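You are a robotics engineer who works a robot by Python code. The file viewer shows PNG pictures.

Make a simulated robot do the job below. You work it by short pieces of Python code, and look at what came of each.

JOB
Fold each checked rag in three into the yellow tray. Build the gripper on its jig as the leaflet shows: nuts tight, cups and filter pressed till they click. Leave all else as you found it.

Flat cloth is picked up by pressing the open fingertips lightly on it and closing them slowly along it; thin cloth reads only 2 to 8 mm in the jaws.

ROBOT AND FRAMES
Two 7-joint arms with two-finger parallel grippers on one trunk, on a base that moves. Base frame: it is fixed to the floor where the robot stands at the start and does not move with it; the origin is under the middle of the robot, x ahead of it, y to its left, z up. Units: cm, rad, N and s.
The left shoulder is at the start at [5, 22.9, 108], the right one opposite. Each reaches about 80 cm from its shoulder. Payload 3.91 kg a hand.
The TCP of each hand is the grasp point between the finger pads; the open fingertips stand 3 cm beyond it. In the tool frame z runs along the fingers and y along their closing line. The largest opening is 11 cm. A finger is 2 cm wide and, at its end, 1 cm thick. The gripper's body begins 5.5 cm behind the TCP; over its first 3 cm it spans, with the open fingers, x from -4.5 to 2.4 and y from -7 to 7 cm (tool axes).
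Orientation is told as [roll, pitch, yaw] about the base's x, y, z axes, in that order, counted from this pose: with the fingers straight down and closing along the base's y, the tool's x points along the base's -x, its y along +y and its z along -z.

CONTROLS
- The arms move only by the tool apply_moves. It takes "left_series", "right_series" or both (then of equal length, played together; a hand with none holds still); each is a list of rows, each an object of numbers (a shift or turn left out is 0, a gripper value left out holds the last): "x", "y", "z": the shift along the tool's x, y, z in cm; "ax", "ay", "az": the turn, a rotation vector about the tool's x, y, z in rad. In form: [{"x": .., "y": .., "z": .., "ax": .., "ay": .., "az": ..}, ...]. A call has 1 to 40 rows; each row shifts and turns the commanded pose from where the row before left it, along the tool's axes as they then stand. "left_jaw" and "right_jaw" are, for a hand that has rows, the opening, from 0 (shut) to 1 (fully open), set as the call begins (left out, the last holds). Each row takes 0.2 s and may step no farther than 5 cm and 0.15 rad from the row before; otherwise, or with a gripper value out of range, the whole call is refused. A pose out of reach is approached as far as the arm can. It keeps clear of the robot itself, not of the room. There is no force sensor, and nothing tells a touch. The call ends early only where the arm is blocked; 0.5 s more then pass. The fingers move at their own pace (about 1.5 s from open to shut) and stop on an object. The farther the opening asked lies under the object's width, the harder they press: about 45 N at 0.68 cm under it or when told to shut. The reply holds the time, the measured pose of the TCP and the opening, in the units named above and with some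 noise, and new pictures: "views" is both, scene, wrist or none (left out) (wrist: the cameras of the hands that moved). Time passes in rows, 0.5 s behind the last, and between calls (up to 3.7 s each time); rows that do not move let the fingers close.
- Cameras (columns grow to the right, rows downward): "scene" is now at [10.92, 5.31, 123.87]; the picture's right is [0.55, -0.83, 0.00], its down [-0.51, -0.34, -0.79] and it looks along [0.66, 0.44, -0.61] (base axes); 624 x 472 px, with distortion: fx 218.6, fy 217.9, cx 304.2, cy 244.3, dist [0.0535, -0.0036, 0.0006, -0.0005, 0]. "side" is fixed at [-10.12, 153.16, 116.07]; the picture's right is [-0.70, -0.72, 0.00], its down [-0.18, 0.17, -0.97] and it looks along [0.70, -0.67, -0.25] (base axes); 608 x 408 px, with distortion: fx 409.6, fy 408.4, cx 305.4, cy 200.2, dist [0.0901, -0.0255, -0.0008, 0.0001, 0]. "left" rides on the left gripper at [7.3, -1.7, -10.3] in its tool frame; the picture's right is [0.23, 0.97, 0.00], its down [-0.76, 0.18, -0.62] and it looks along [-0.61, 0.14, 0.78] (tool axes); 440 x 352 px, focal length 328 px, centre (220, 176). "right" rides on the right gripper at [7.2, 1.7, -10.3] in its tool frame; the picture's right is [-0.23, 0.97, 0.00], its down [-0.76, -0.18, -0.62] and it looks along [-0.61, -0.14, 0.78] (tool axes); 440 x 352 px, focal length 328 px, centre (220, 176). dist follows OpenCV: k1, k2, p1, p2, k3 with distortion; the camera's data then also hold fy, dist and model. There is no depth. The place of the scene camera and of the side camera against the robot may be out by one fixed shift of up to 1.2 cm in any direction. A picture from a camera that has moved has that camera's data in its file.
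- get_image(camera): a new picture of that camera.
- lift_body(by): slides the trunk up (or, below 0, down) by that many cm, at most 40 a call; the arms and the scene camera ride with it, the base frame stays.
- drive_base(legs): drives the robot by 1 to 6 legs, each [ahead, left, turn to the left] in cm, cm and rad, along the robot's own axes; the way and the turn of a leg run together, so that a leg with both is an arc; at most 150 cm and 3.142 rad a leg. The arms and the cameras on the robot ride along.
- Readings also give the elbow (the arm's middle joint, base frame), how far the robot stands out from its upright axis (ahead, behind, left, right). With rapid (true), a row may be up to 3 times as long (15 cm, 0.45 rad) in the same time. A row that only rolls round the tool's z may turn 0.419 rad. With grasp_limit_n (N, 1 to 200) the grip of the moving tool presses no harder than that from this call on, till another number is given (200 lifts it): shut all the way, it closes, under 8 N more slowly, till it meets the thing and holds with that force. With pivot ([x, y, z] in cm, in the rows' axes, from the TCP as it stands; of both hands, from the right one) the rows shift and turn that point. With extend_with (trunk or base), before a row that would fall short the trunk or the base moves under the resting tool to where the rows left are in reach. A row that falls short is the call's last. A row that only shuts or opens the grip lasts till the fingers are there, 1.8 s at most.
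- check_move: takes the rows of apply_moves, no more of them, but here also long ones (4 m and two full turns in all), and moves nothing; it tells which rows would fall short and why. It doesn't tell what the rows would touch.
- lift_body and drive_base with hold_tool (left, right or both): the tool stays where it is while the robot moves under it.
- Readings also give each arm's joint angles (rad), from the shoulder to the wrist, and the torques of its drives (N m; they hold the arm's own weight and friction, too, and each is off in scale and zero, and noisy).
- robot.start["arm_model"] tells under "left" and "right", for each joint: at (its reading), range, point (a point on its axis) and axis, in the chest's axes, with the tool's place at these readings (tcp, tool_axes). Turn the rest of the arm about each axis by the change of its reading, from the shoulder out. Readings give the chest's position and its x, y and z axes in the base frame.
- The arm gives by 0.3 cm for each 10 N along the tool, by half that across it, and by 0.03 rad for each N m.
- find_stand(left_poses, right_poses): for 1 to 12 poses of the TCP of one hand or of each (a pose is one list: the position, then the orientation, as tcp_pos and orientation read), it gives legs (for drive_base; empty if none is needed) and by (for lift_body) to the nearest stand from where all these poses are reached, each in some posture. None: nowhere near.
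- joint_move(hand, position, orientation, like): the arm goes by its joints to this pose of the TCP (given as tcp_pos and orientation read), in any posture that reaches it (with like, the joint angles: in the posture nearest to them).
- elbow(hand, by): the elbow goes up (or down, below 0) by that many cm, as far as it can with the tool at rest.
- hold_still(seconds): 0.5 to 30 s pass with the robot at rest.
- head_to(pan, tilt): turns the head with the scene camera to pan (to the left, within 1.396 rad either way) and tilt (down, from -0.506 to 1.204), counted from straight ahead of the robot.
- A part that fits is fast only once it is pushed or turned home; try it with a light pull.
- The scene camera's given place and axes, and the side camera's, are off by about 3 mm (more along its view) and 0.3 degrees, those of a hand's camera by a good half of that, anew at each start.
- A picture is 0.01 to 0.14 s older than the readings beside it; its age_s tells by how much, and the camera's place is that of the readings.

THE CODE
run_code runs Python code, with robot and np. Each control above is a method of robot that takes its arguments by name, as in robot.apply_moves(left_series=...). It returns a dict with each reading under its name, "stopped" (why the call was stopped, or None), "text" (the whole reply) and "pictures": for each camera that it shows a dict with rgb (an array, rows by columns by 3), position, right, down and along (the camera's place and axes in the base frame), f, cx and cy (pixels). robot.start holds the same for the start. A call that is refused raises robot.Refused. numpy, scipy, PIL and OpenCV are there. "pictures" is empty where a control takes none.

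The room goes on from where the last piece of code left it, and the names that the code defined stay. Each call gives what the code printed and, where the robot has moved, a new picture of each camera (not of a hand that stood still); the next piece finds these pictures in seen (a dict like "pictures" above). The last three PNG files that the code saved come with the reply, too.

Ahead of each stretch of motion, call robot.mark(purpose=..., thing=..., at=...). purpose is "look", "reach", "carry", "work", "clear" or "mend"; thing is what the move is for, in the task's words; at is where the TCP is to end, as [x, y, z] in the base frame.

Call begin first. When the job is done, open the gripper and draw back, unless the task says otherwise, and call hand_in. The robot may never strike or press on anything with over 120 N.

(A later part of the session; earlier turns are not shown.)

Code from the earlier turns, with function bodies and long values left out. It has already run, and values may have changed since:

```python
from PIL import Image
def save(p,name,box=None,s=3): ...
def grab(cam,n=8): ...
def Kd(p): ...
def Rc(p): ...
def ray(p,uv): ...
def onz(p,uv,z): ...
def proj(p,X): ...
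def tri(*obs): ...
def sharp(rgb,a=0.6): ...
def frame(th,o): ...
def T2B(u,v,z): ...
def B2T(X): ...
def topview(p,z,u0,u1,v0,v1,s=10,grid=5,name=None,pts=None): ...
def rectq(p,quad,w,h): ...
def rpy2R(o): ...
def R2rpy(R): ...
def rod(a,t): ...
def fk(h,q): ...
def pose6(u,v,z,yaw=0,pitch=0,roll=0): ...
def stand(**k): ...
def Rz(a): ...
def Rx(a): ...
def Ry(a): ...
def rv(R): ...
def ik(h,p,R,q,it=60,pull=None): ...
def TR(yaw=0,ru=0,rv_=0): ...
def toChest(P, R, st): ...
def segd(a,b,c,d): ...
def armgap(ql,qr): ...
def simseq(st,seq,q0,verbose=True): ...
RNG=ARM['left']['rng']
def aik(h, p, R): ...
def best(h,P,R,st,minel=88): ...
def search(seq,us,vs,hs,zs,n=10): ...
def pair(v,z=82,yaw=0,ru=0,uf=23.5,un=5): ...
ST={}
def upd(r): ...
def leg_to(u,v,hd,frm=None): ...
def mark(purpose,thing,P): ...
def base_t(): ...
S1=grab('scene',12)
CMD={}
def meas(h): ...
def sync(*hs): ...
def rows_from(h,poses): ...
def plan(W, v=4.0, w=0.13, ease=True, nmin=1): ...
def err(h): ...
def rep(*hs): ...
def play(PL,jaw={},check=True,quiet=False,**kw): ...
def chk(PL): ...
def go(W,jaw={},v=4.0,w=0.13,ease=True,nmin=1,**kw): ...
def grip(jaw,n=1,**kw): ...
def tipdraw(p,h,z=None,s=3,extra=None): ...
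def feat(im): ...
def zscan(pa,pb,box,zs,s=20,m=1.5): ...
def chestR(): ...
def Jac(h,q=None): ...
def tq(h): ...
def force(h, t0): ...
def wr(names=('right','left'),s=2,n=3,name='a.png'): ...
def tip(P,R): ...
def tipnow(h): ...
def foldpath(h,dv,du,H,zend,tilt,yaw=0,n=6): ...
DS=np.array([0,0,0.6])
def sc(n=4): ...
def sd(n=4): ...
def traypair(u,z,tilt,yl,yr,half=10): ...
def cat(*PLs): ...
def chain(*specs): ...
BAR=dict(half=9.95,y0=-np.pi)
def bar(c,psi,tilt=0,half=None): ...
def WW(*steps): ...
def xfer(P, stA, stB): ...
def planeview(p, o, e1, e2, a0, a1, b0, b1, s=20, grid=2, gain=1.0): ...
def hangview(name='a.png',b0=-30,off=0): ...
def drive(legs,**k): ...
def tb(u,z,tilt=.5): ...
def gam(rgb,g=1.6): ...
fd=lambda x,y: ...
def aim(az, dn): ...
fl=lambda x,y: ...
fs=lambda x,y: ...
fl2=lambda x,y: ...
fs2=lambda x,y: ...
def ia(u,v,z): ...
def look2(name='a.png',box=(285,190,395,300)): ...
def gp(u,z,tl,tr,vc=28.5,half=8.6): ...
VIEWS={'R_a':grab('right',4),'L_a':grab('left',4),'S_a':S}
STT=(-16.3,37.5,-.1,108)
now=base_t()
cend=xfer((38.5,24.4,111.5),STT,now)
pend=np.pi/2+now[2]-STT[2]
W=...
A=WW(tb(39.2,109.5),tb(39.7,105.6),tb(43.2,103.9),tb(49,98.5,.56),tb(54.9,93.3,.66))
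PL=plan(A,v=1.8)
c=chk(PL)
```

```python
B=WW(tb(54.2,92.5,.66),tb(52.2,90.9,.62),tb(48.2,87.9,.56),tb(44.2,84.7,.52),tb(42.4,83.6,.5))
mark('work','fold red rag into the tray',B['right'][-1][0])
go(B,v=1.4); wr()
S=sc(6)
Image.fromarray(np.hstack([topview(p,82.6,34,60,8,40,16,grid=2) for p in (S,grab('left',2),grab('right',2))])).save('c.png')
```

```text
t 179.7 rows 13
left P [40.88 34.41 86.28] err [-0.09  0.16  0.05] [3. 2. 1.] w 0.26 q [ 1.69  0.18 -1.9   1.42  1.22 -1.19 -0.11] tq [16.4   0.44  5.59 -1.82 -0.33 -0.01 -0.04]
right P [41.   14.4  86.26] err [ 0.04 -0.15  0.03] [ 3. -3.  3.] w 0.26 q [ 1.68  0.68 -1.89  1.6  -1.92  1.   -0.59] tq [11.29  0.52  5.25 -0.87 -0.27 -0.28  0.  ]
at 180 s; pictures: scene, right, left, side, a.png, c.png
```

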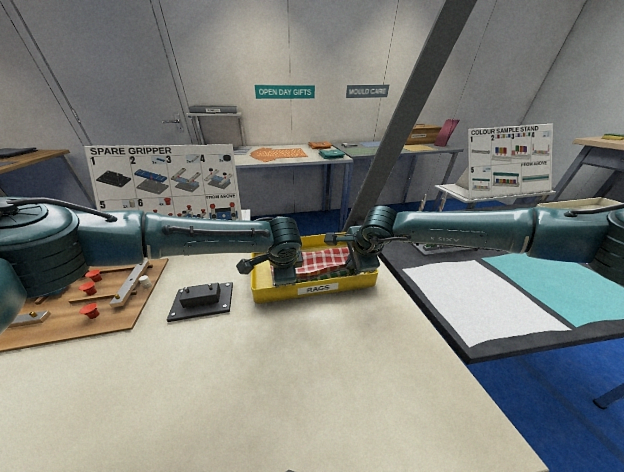

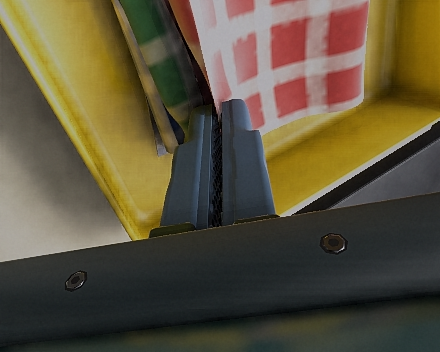

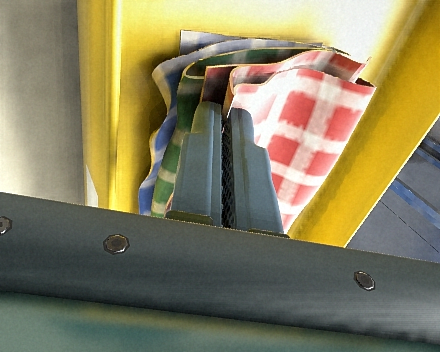

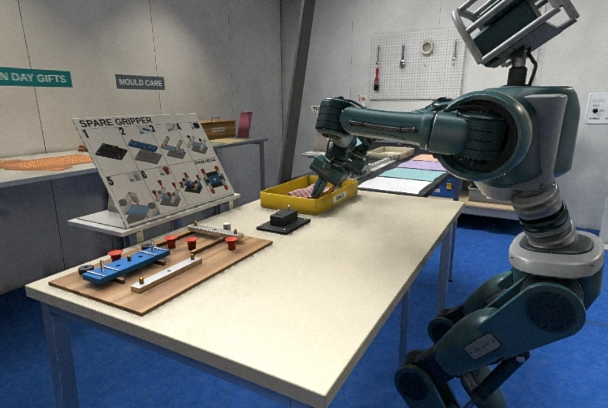

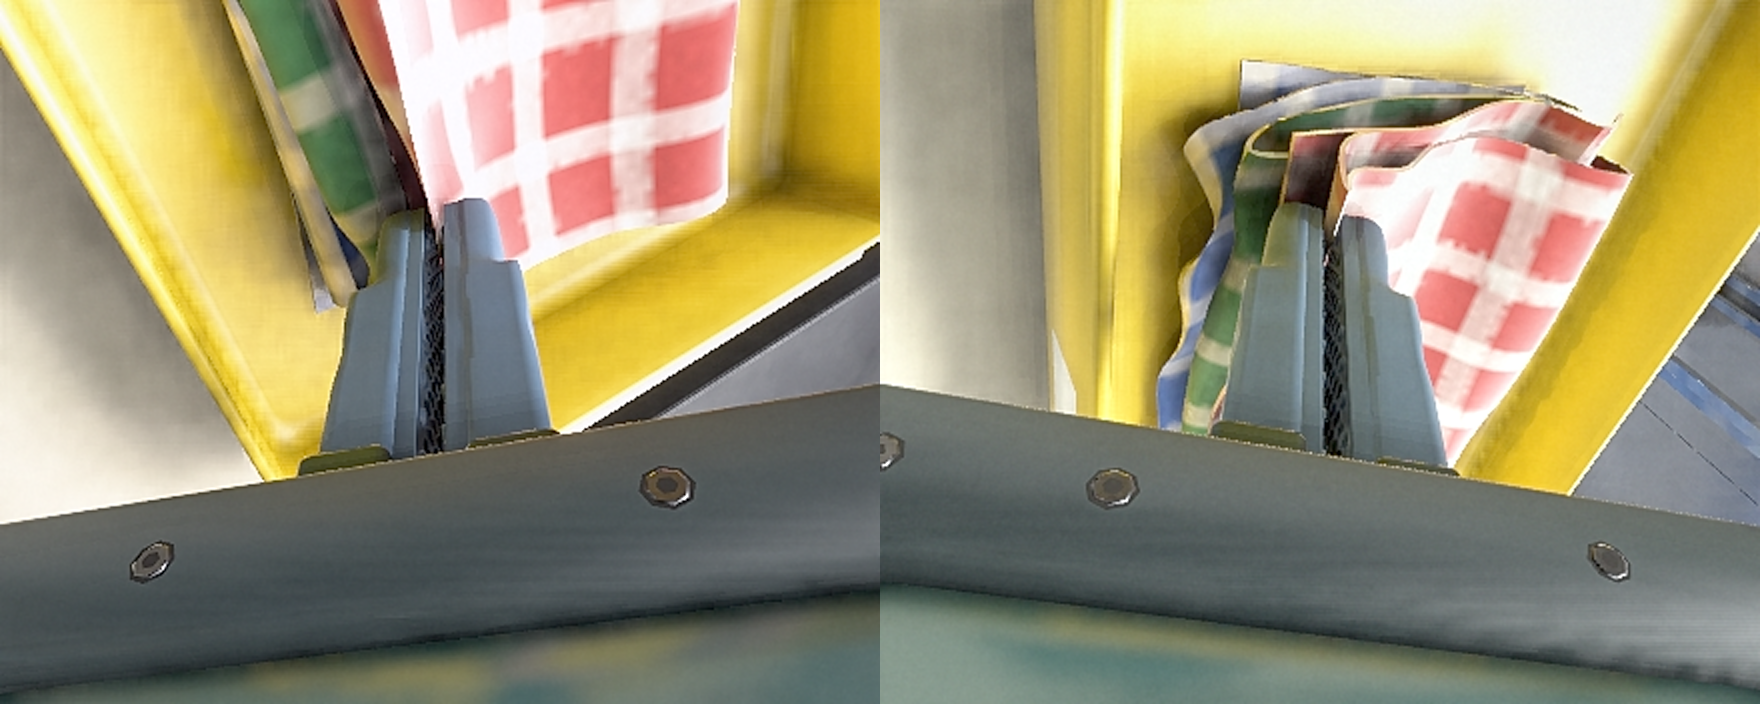

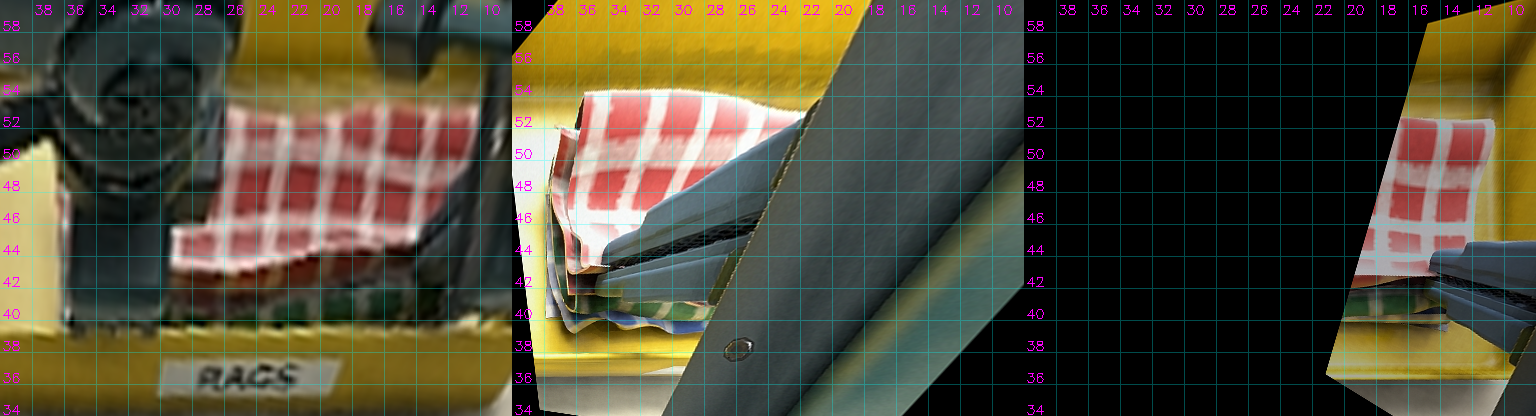

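```python
go(WW(tb(41.9,83.5,.5)),v=.7,quiet=True)
mark('clear','red rag in the tray',tb(41,94,.3)['right'][0])
grip({'left':1.5,'right':1.5},grasp_limit_n=200,quiet=True)
go(WW(tb(41.0,83.9,.44),tb(40.3,86,.35),tb(41,95,.3)),v=1.8)
wr(name='b.png')
S=sc(8); save(S,'a.png',(240,215,390,315),8)
Image.fromarray(np.hstack([topview(p,82.8,34,60,8,40,16,grid=2) for p in (S,grab('left',2),grab('right',2))])).save('c.png')
```

```text
t 183.3 rows 9
left P [40.06 34.39 97.95] err [-0.06  0.14  0.08] [-4.  1. -0.] w 1.45 q [ 1.84  0.18 -1.72  1.28  1.58 -1.44 -0.38] tq [16.58  1.53  5.57 -1.83 -0.26  0.1   0.05]
right P [40.14 14.4  97.93] err [ 0.03 -0.15  0.06] [ 1. -3. -0.] w 1.45 q [ 1.88  0.62 -1.78  1.45 -1.52  1.34 -0.84] tq [11.85  0.14  4.74 -1.04 -0.18 -0.16  0.03]
at 183 s; pictures: scene, right, left, side, b.png, a.png, c.png
```

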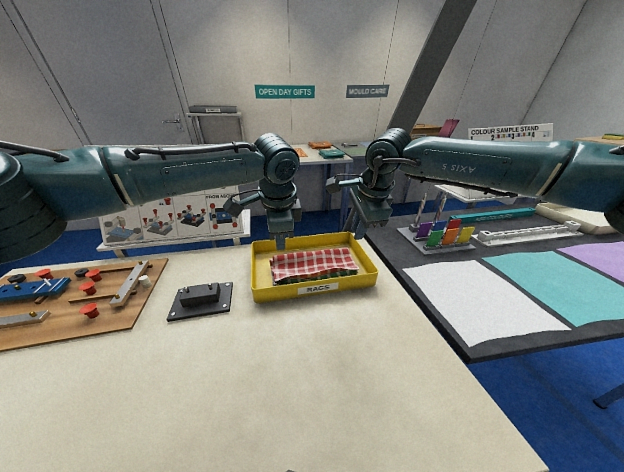

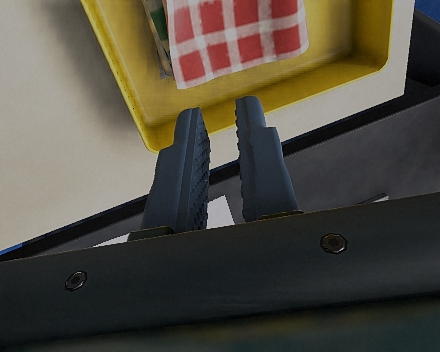

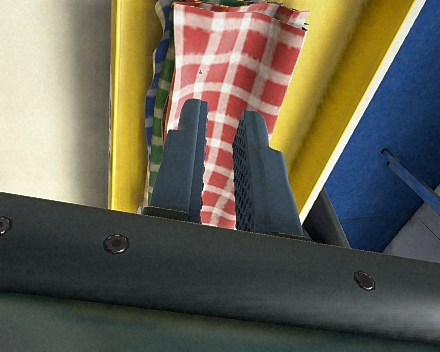

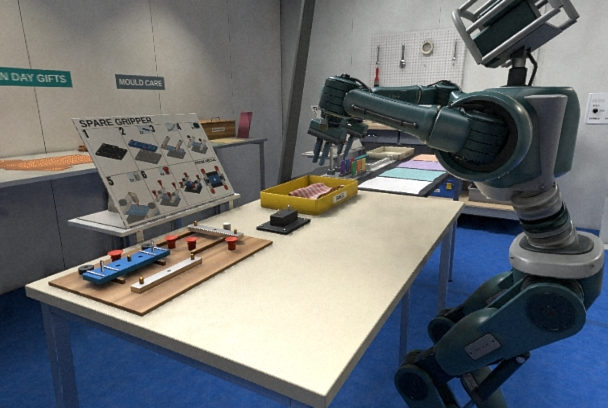

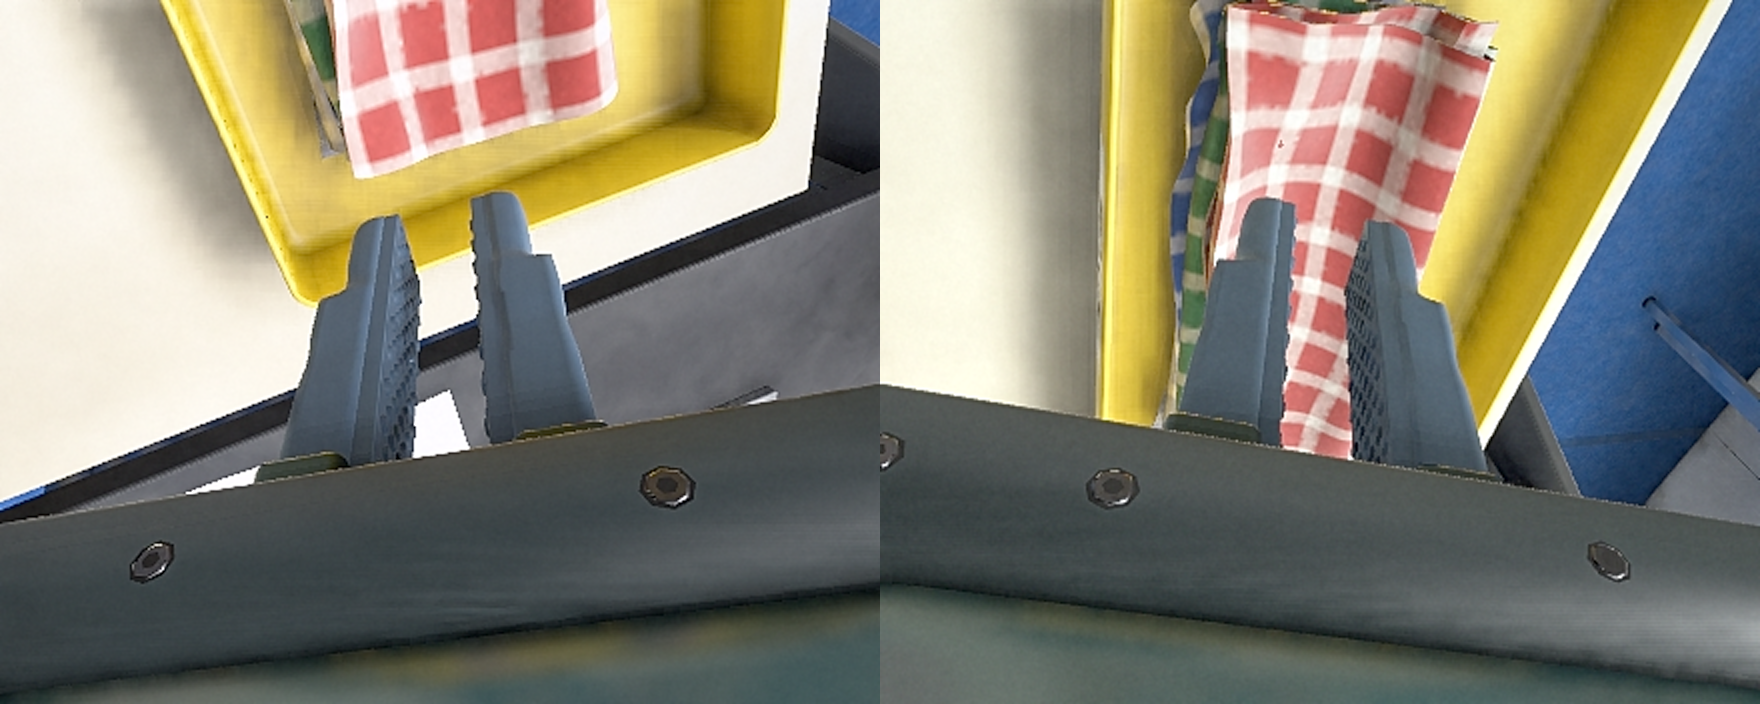

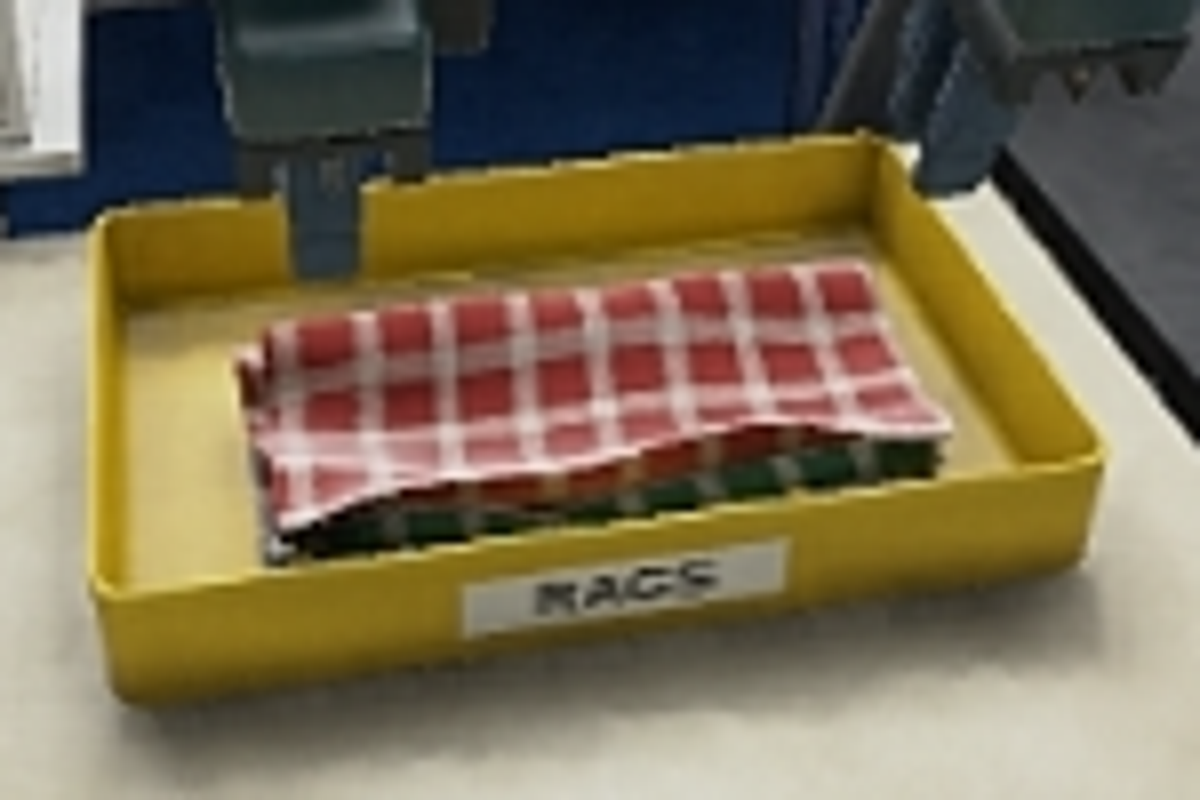

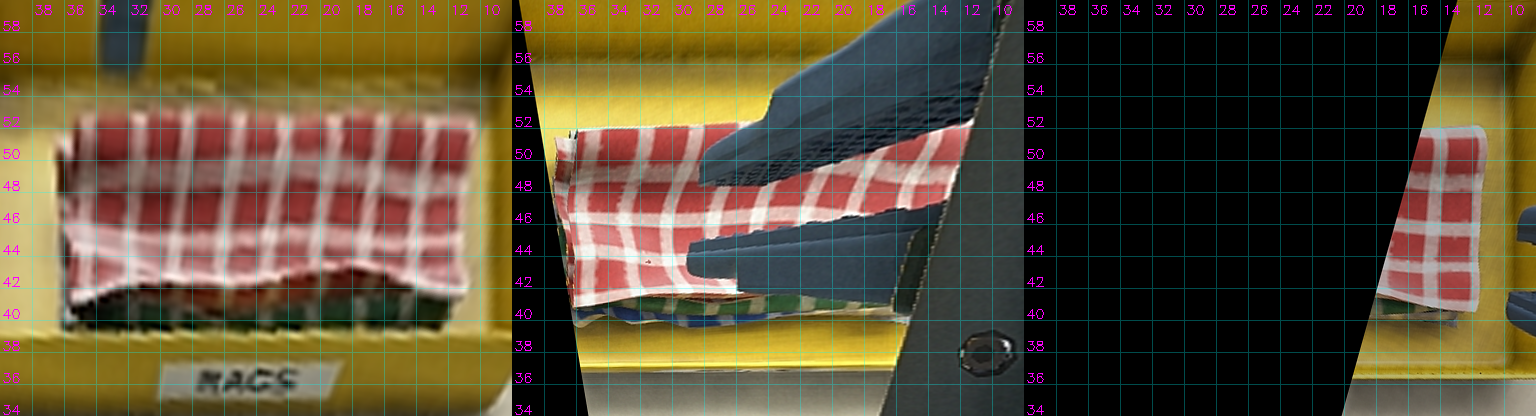

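```python
S1c=dict(S1); S1c['position']=S1['position']+DS
VIEWS['S_c']=sc(10); VIEWS['D']=sd(10)
La=VIEWS['L_a']; Ra=VIEWS['R_a']
Image.fromarray(np.vstack([topview(p,82.5,36,64,66,112,26,grid=2) for p in (S1c,VIEWS['D'])])).save('a.png')
Image.fromarray(np.vstack([topview(p,82.5,36,64,66,112,26,grid=2) for p in (La,{**Ra,'rgb':gam(Ra['rgb'],1.3)})])).save('b.png')
save(La,'c.png',(200,0,440,250),5)
```

```text
at 183 s; pictures: a.png, b.png, c.png
```

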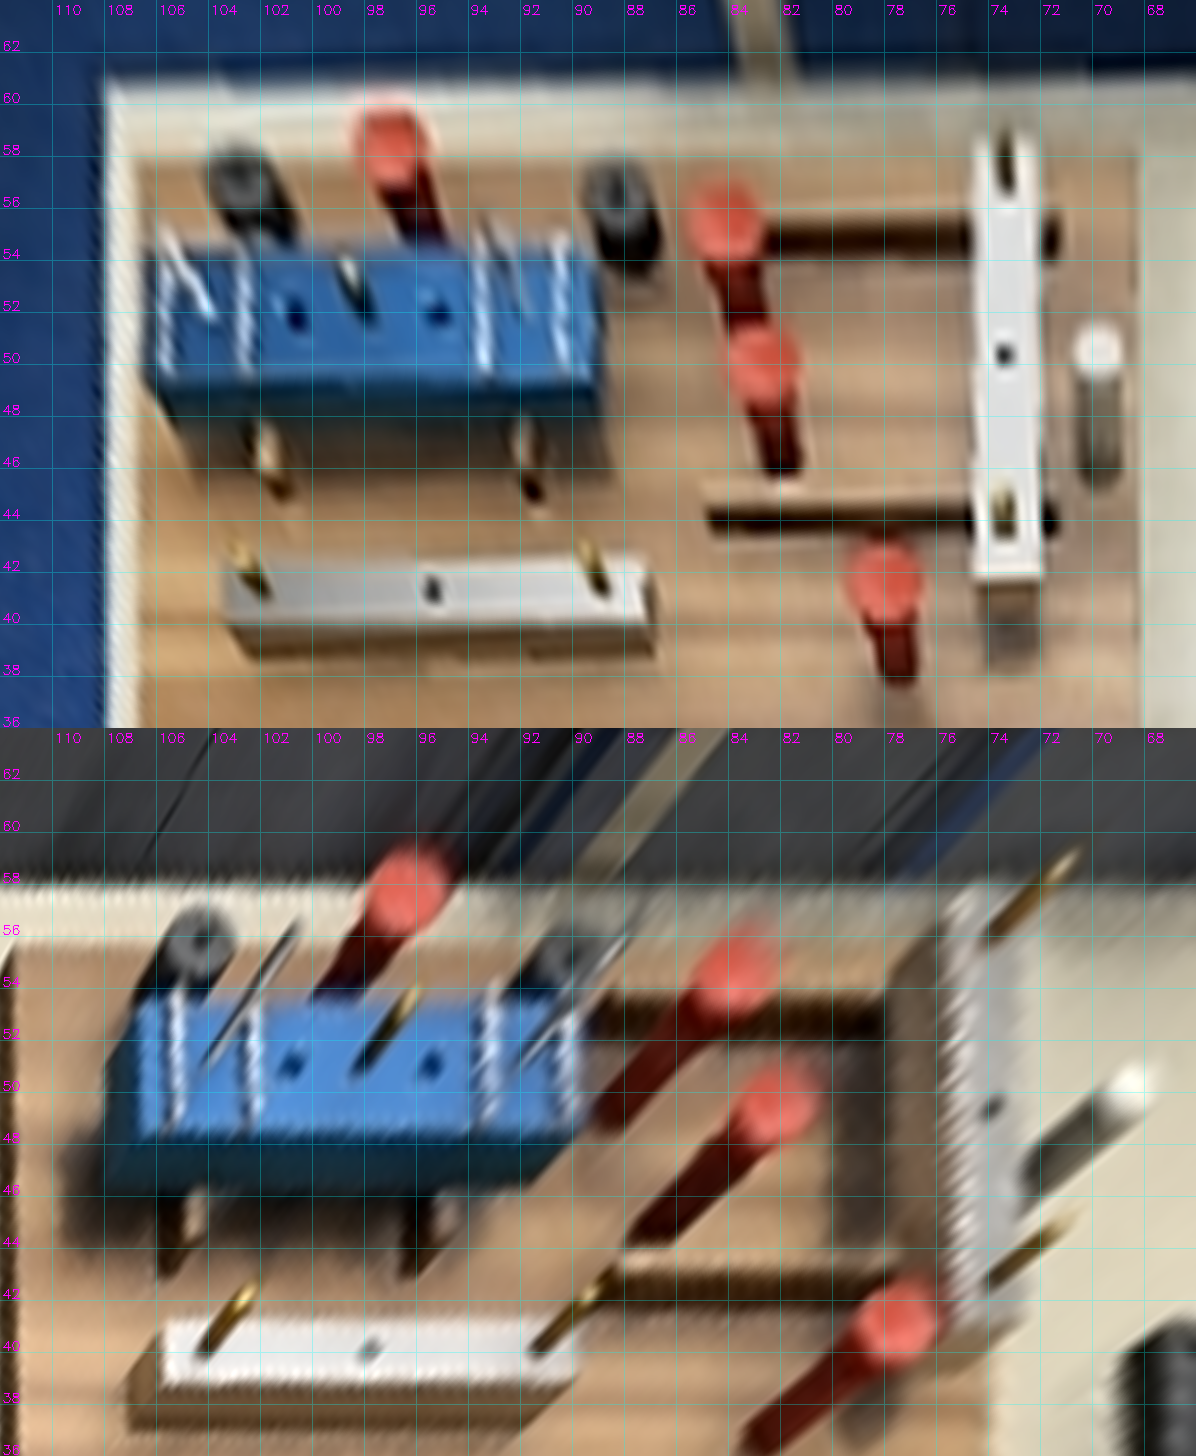

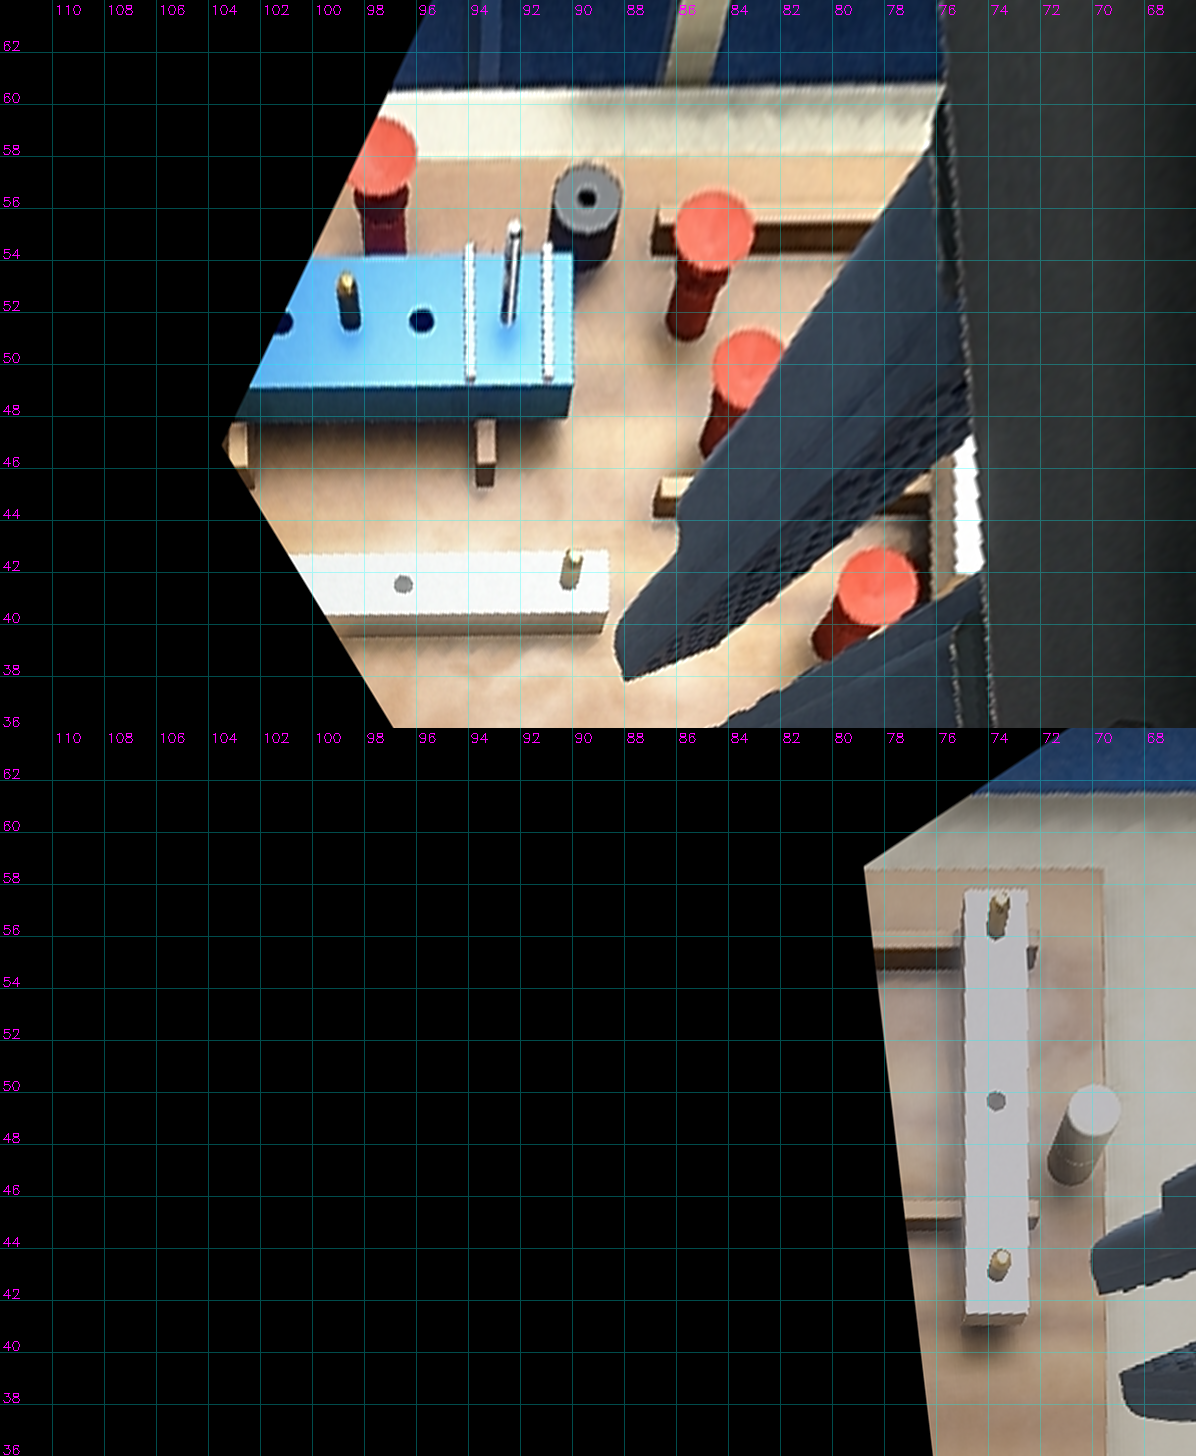

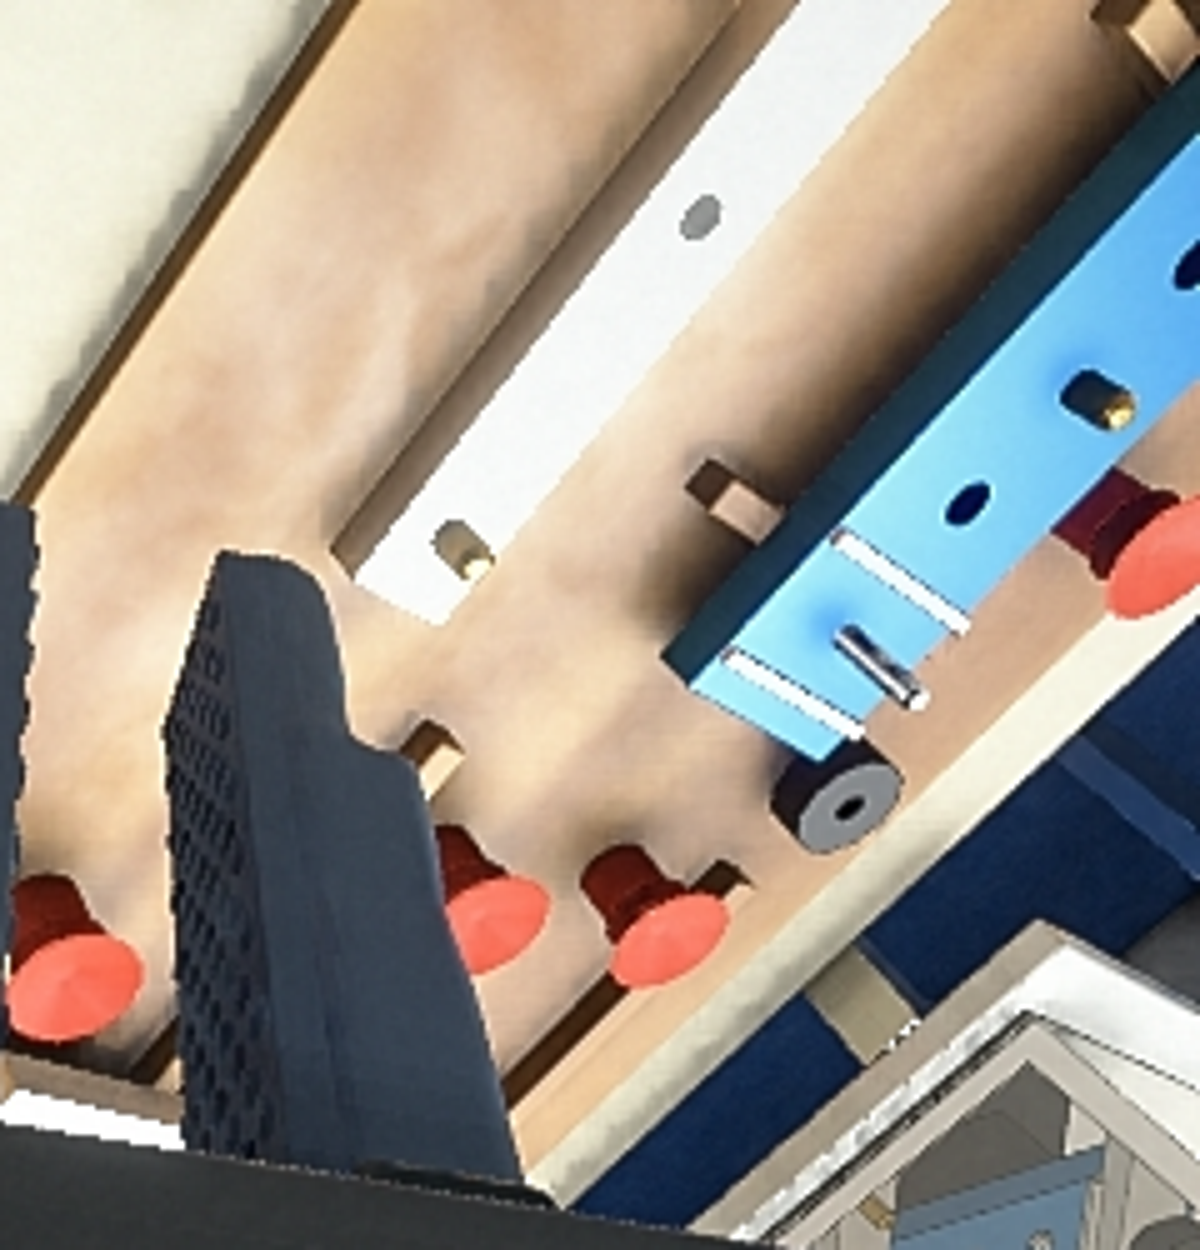

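```python
need=[(51.6,99.5,84.3,np.pi/2),(57.2,103.8,83.5,0),(57.3,97.2,84,0),(42.5,96.3,83.5,np.pi/2),(41,54.5,87,np.pi/2),(41,48.5,89,0),(41,60.5,89,0),(47.6,48.5,90,0),(34.5,48.5,90,0),(41,48.5,94,0)]
def margin(st):
    ms=[]
    for u,v,z,y in need:
        p,Rr=toChest((u,v,z),TR(y),st); o=aik('left',p,Rr)
        if o is None: return -1,None
        q,el,m=o; mm=np.minimum(q-RNG[:,0],RNG[:,1]-q)[:,:6]; mm[:,3]=(q[:,3]-.13)*.6
        ok=(q[:,5]<0)&(el[:,2]+st[3]>95); ms.append(np.where(ok,mm.min(1),-1).max())
    return min(ms),np.round(ms,2)
out=[]
for u in (-21,-20):
  for v in range(72,90,2):
    for hd in (-.9,-1.,-1.1,-1.2,-1.3):
        m,ms=margin((u,v,hd,108)); out.append((round(m,2),u,v,hd,ms))
for u in (-21,-20):
    for o in sorted([x for x in out if x[1]==u],key=lambda x:-x[0])[:7]: print(o)
BASE=list(ST['robot x, y, heading'])
print(stand(left_poses=[pose6(u,v,z,y) for u,v,z,y in need]))
```

```text
(np.float64(0.37), -21, 84, -1.3, array([0.69, 0.38, 0.48, 0.84, 0.56, 0.53, 0.68, 0.37, 0.54, 0.45]))
(np.float64(0.34), -21, 82, -1.2, array([0.68, 0.37, 0.47, 0.79, 0.58, 0.57, 0.55, 0.34, 0.53, 0.5 ]))
(np.float64(0.34), -21, 82, -1.3, array([0.66, 0.34, 0.45, 0.87, 0.53, 0.54, 0.69, 0.44, 0.54, 0.46]))
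(np.float64(0.33), -21, 80, -1.2, array([0.66, 0.33, 0.44, 0.8 , 0.58, 0.54, 0.65, 0.42, 0.54, 0.46]))
(np.float64(0.3), -21, 78, -1.1, array([0.65, 0.3 , 0.42, 0.78, 0.58, 0.58, 0.5 , 0.39, 0.54, 0.5 ]))
(np.float64(0.3), -21, 80, -1.1, array([0.67, 0.35, 0.45, 0.77, 0.58, 0.57, 0.51, 0.3 , 0.58, 0.49]))
(np.float64(0.28), -21, 80, -1.3, array([0.64, 0.28, 0.42, 0.89, 0.57, 0.54, 0.7 , 0.5 , 0.48, 0.45]))
(np.float64(0.41), -20, 84, -1.3, array([0.72, 0.44, 0.52, 0.84, 0.55, 0.54, 0.69, 0.41, 0.54, 0.46]))
(np.float64(0.4), -20, 82, -1.3, array([0.7 , 0.4 , 0.5 , 0.87, 0.53, 0.54, 0.7 , 0.48, 0.54, 0.46]))
(np.float64(0.39), -20, 80, -1.2, array([0.69, 0.39, 0.49, 0.81, 0.58, 0.54, 0.65, 0.46, 0.54, 0.46]))
(np.float64(0.39), -20, 82, -1.2, array([0.72, 0.43, 0.52, 0.79, 0.58, 0.56, 0.56, 0.39, 0.54, 0.5 ]))
(np.float64(0.37), -20, 78, -1.1, array([0.68, 0.37, 0.47, 0.78, 0.58, 0.58, 0.5 , 0.43, 0.54, 0.51]))
(np.float64(0.36), -20, 80, -1.1, array([0.7 , 0.41, 0.5 , 0.77, 0.58, 0.58, 0.5 , 0.36, 0.58, 0.5 ]))
(np.float64(0.35), -20, 80, -1.3, array([0.68, 0.35, 0.48, 0.9 , 0.6 , 0.55, 0.7 , 0.54, 0.48, 0.43]))
(np.float64(106.3), np.float64(56.9), 1.48, 0.0)
at 183 s; pictures: scene, side
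```

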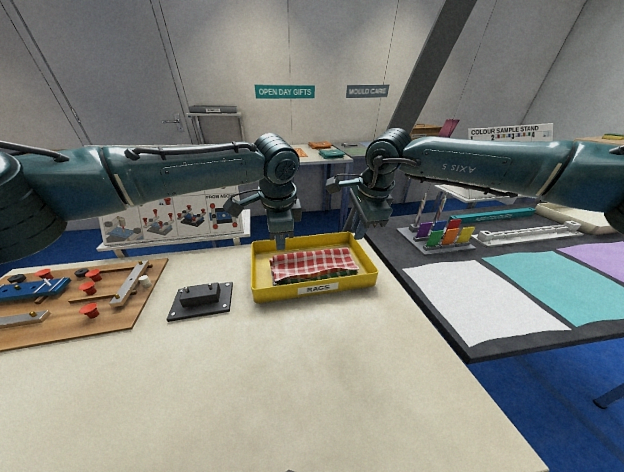

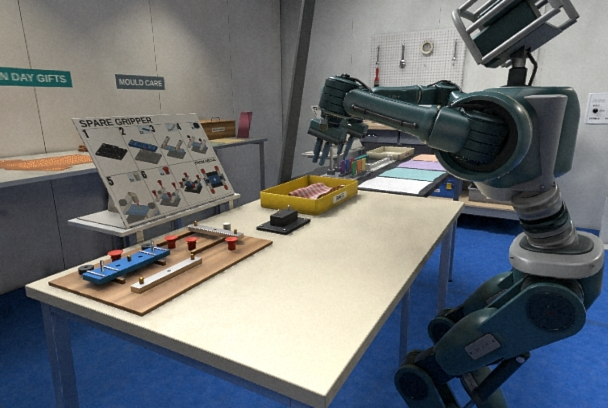

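```python
mark('reach','blue plate',(51.6,100,84.3))
drive([leg_to(-20.8,80,-1.12)])
r=upd(robot.head_to(pan=1.05,tilt=0.55))
```

```text
stopped None base [-19.85  79.38  -1.17 108.08]
left P [ 3.66 28.2  97.93] err [0.11 0.09 0.06] [-0.  4. -0.] w 1.45 q [ 1.84  0.18 -1.72  1.28  1.58 -1.44 -0.38] tq [16.02  1.33  5.52 -1.57 -0.2   0.08  0.03]
right P [-13.84  18.63  97.94] err [-0.07 -0.09  0.07] [-3. -4.  1.] w 1.45 q [ 1.88  0.62 -1.78  1.45 -1.52  1.34 -0.84] tq [12.35 -0.31  4.51 -1.15 -0.16 -0.23  0.06]
at 189 s; pictures: scene, right, left, side
```

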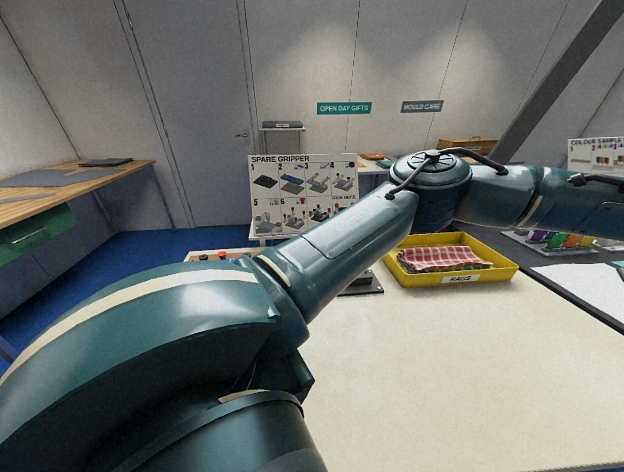

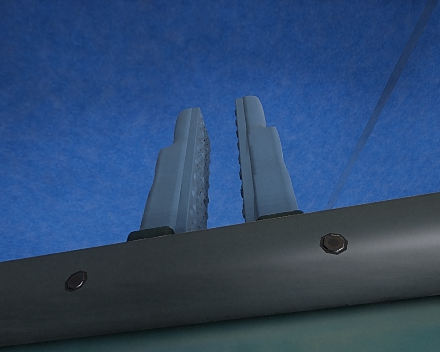

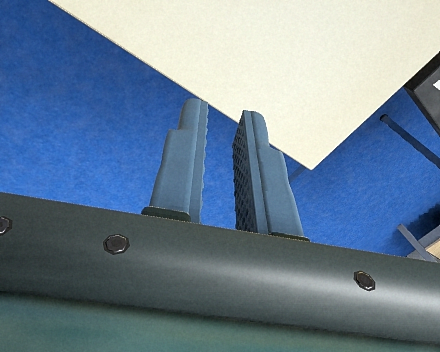

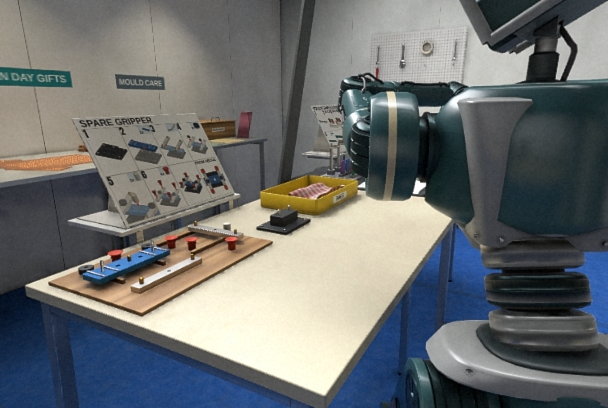

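```python
sync()
YL=-np.pi/2
W={'left':[((28,44,97),TR(-2.0,0,-.1)),((41,54.5,92.5),TR(YL))]}
PL=plan(W); c=chk(PL)
if 'every row' in c['text']:
    mark('reach','blue plate',(51.6,100,84.3))
    r=play(PL,{'left':6.0}); print(r['text'])
    ps=[robot.get_image(camera='left')['pictures']['left'] for i in range(5)]
    for p in ps: print(p['position'],np.round(p['along']*1e4))
    J1=grab('left',12); save(J1,'a.png',None,3.4)
```

```text
14 rows: every row is in reach
t 191.9 rows 14
left P [40.99 54.55 92.48] err [-0.01  0.05 -0.02] [-0. -0.  1.] w 6.01 q [ 1.84  1.22 -1.82  1.47  1.66 -1.58 -0.16] tq [11.46 -3.22  5.84 -0.36 -0.03 -0.12  0.01]
t: 191.9
left_tcp_pos: [76.28, 78.69, 92.48]
left_orientation: [0.0, 0.0, -1.28]
left_grip_width: 6.01
left_joint angles: [1.841, 1.216, -1.824, 1.468, 1.663, -1.581, -0.164]
left_joint torques: [11.46, -3.22, 5.84, -0.36, -0.03, -0.12, 0.01]
left_elbow: [61.3, 104.69, 111.0]
right_tcp_pos: [34.0, 28.61, 97.92]
right_orientation: [0.304, 0.002, -2.354]
right_grip_width: 1.45
right_joint angles: [1.876, 0.618, -1.785, 1.447, -1.522, 1.339, -0.834]
right_joint torques: [11.96, 0.37, 4.64, -1.25, -0.14, -0.19, 0.03]
right_elbow: [0.2, 36.71, 115.62]
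left joints allow a turn about the tool's z of: [2.793, -3.142]
trunk travel left (down, up): [-30.1, 20.2]
robot x, y, heading: [10.7, 85.03, -0.874]
stands out: [62.0, 30.0, 57.0, 46.0]
chest position: [10.89, 85.11, 108.11]
chest axes: [[0.6407, -0.7678, 0.0001], [0.7678, 0.6407, 0.0], [0.0, 0.0, 1.0]]
head pan, tilt: [1.051, 0.552]
[ 72.54  85.06 102.8 ] [ 3099. -5409. -7819.]
[ 72.54  85.06 102.8 ] [ 3099. -5409. -7819.]
[ 72.54  85.06 102.8 ] [ 3099. -5409. -7819.]
[ 72.54  85.06 102.8 ] [ 3099. -5409. -7819.]
[ 72.54  85.06 102.8 ] [ 3099. -5409. -7819.]
at 192 s; pictures: scene, left, side, a.png
```

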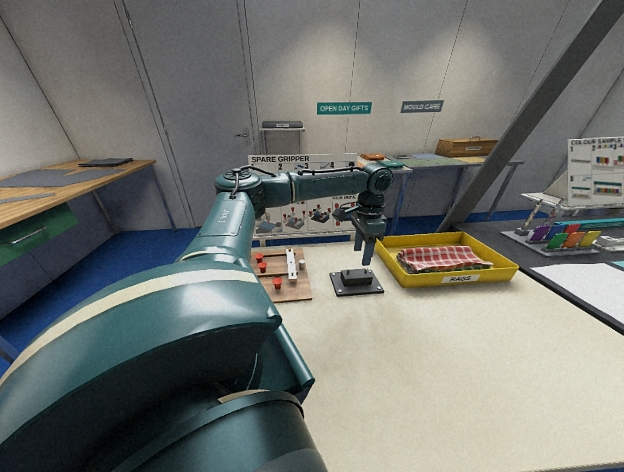

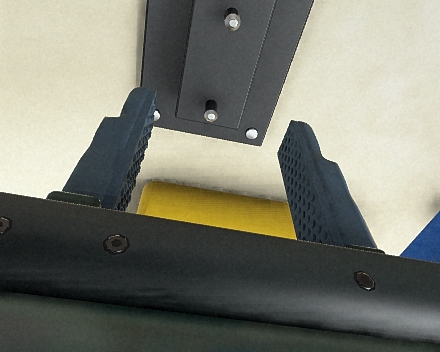

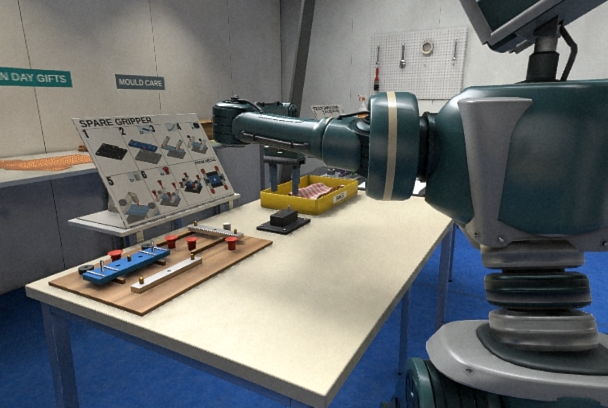

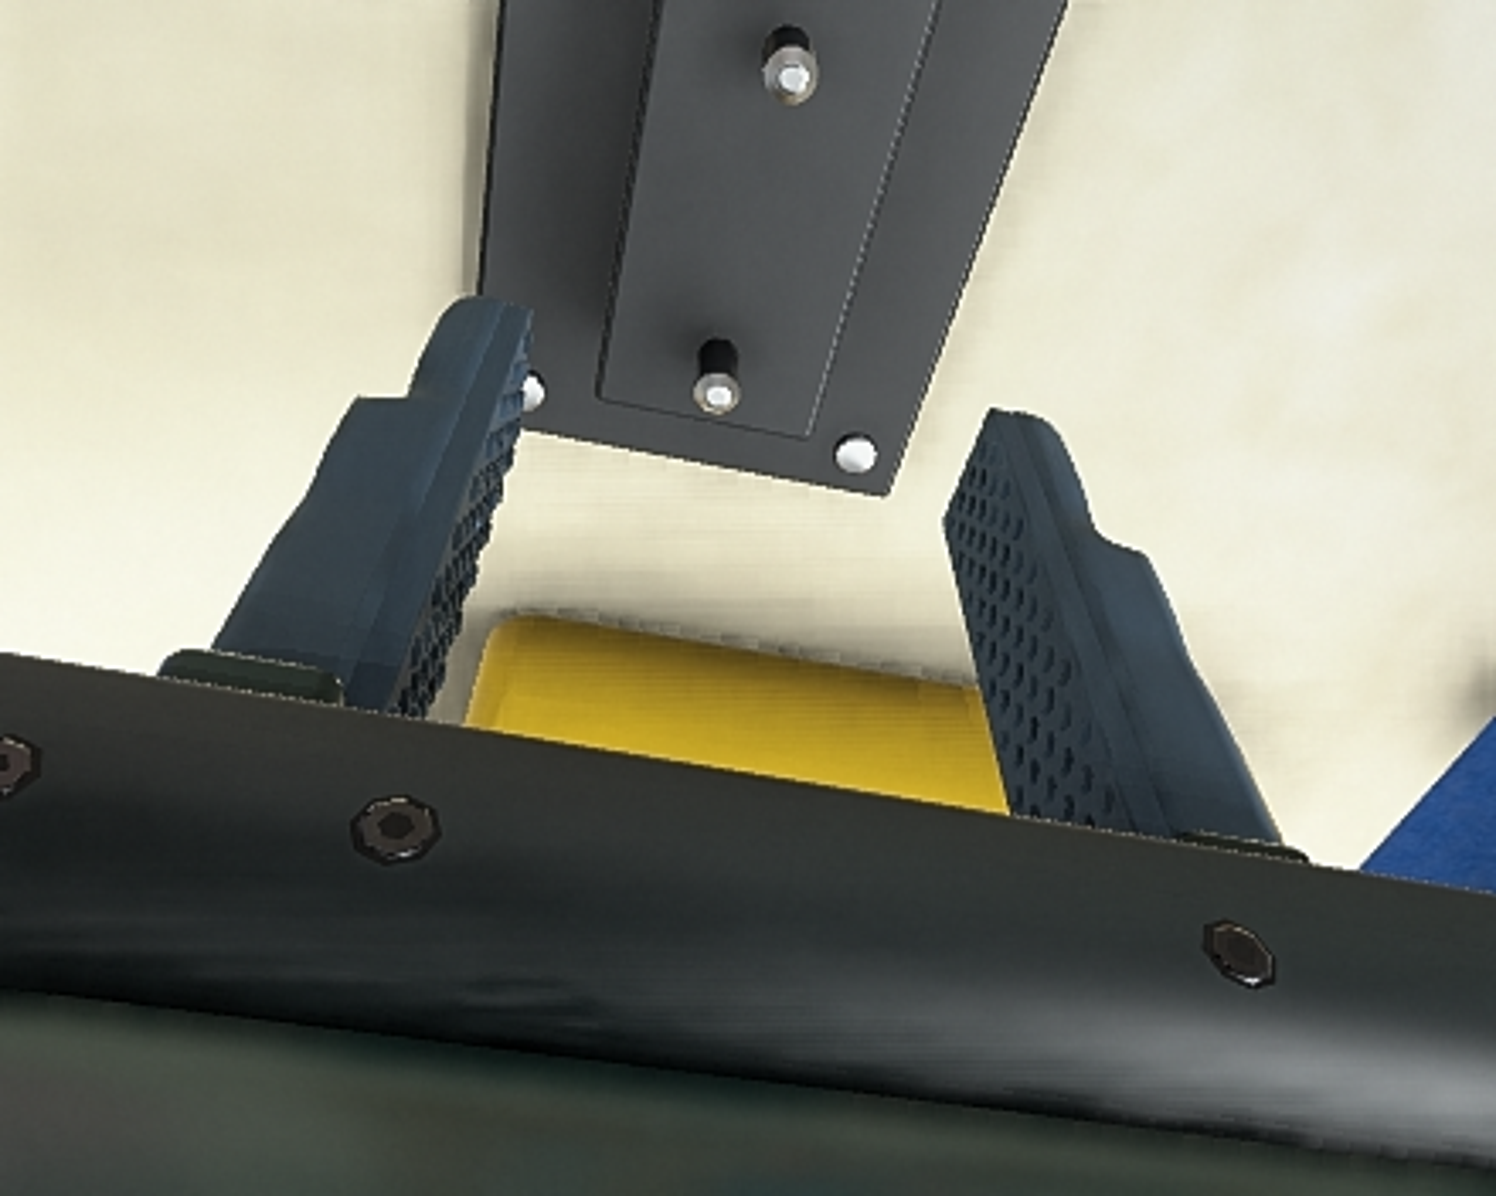

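```python
def shot(n=8):
    p=grab('left',n); p['tcp']=meas('left'); p['w']=ST['left_grip_width']; p['cmd']=(CMD['left'][0].copy(),CMD['left'][1].copy()); return p
J1['tcp']=meas('left')
go({'left':[((42,63,92.5),TR(YL))]}); J2=shot()
W={'left':[((48,84,93.5),TR(YL)),((51.6,104,92.5),TR(YL))]}
PL=plan(W); c=chk(PL)
if 'every row' in c['text']:
    play(PL); P1=shot()
    save(J2,'a.png',None,3.4); save(P1,'b.png',None,3.4)
```

```text
t 193.1 rows 4
left P [41.97 63.06 92.48] err [-0.03  0.06 -0.02] [-2.  0. -2.] w 6.01 q [ 1.87  1.48 -1.78  1.66  1.6  -1.65 -0.23] tq [ 8.27 -4.35  6.16 -0.65  0.03 -0.16  0.02]
13 rows: every row is in reach
t 196.4 rows 13
left P [ 51.62 104.02  92.4 ] err [ 0.02  0.02 -0.1 ] [-2.  2. -2.] w 6.01 q [ 1.68  2.14 -1.46  1.2   1.44 -1.74 -1.36] tq [-2.43 -1.84  5.46  0.81  0.12 -0.14 -0.03]
at 196 s; pictures: scene, left, side, a.png, b.png
```

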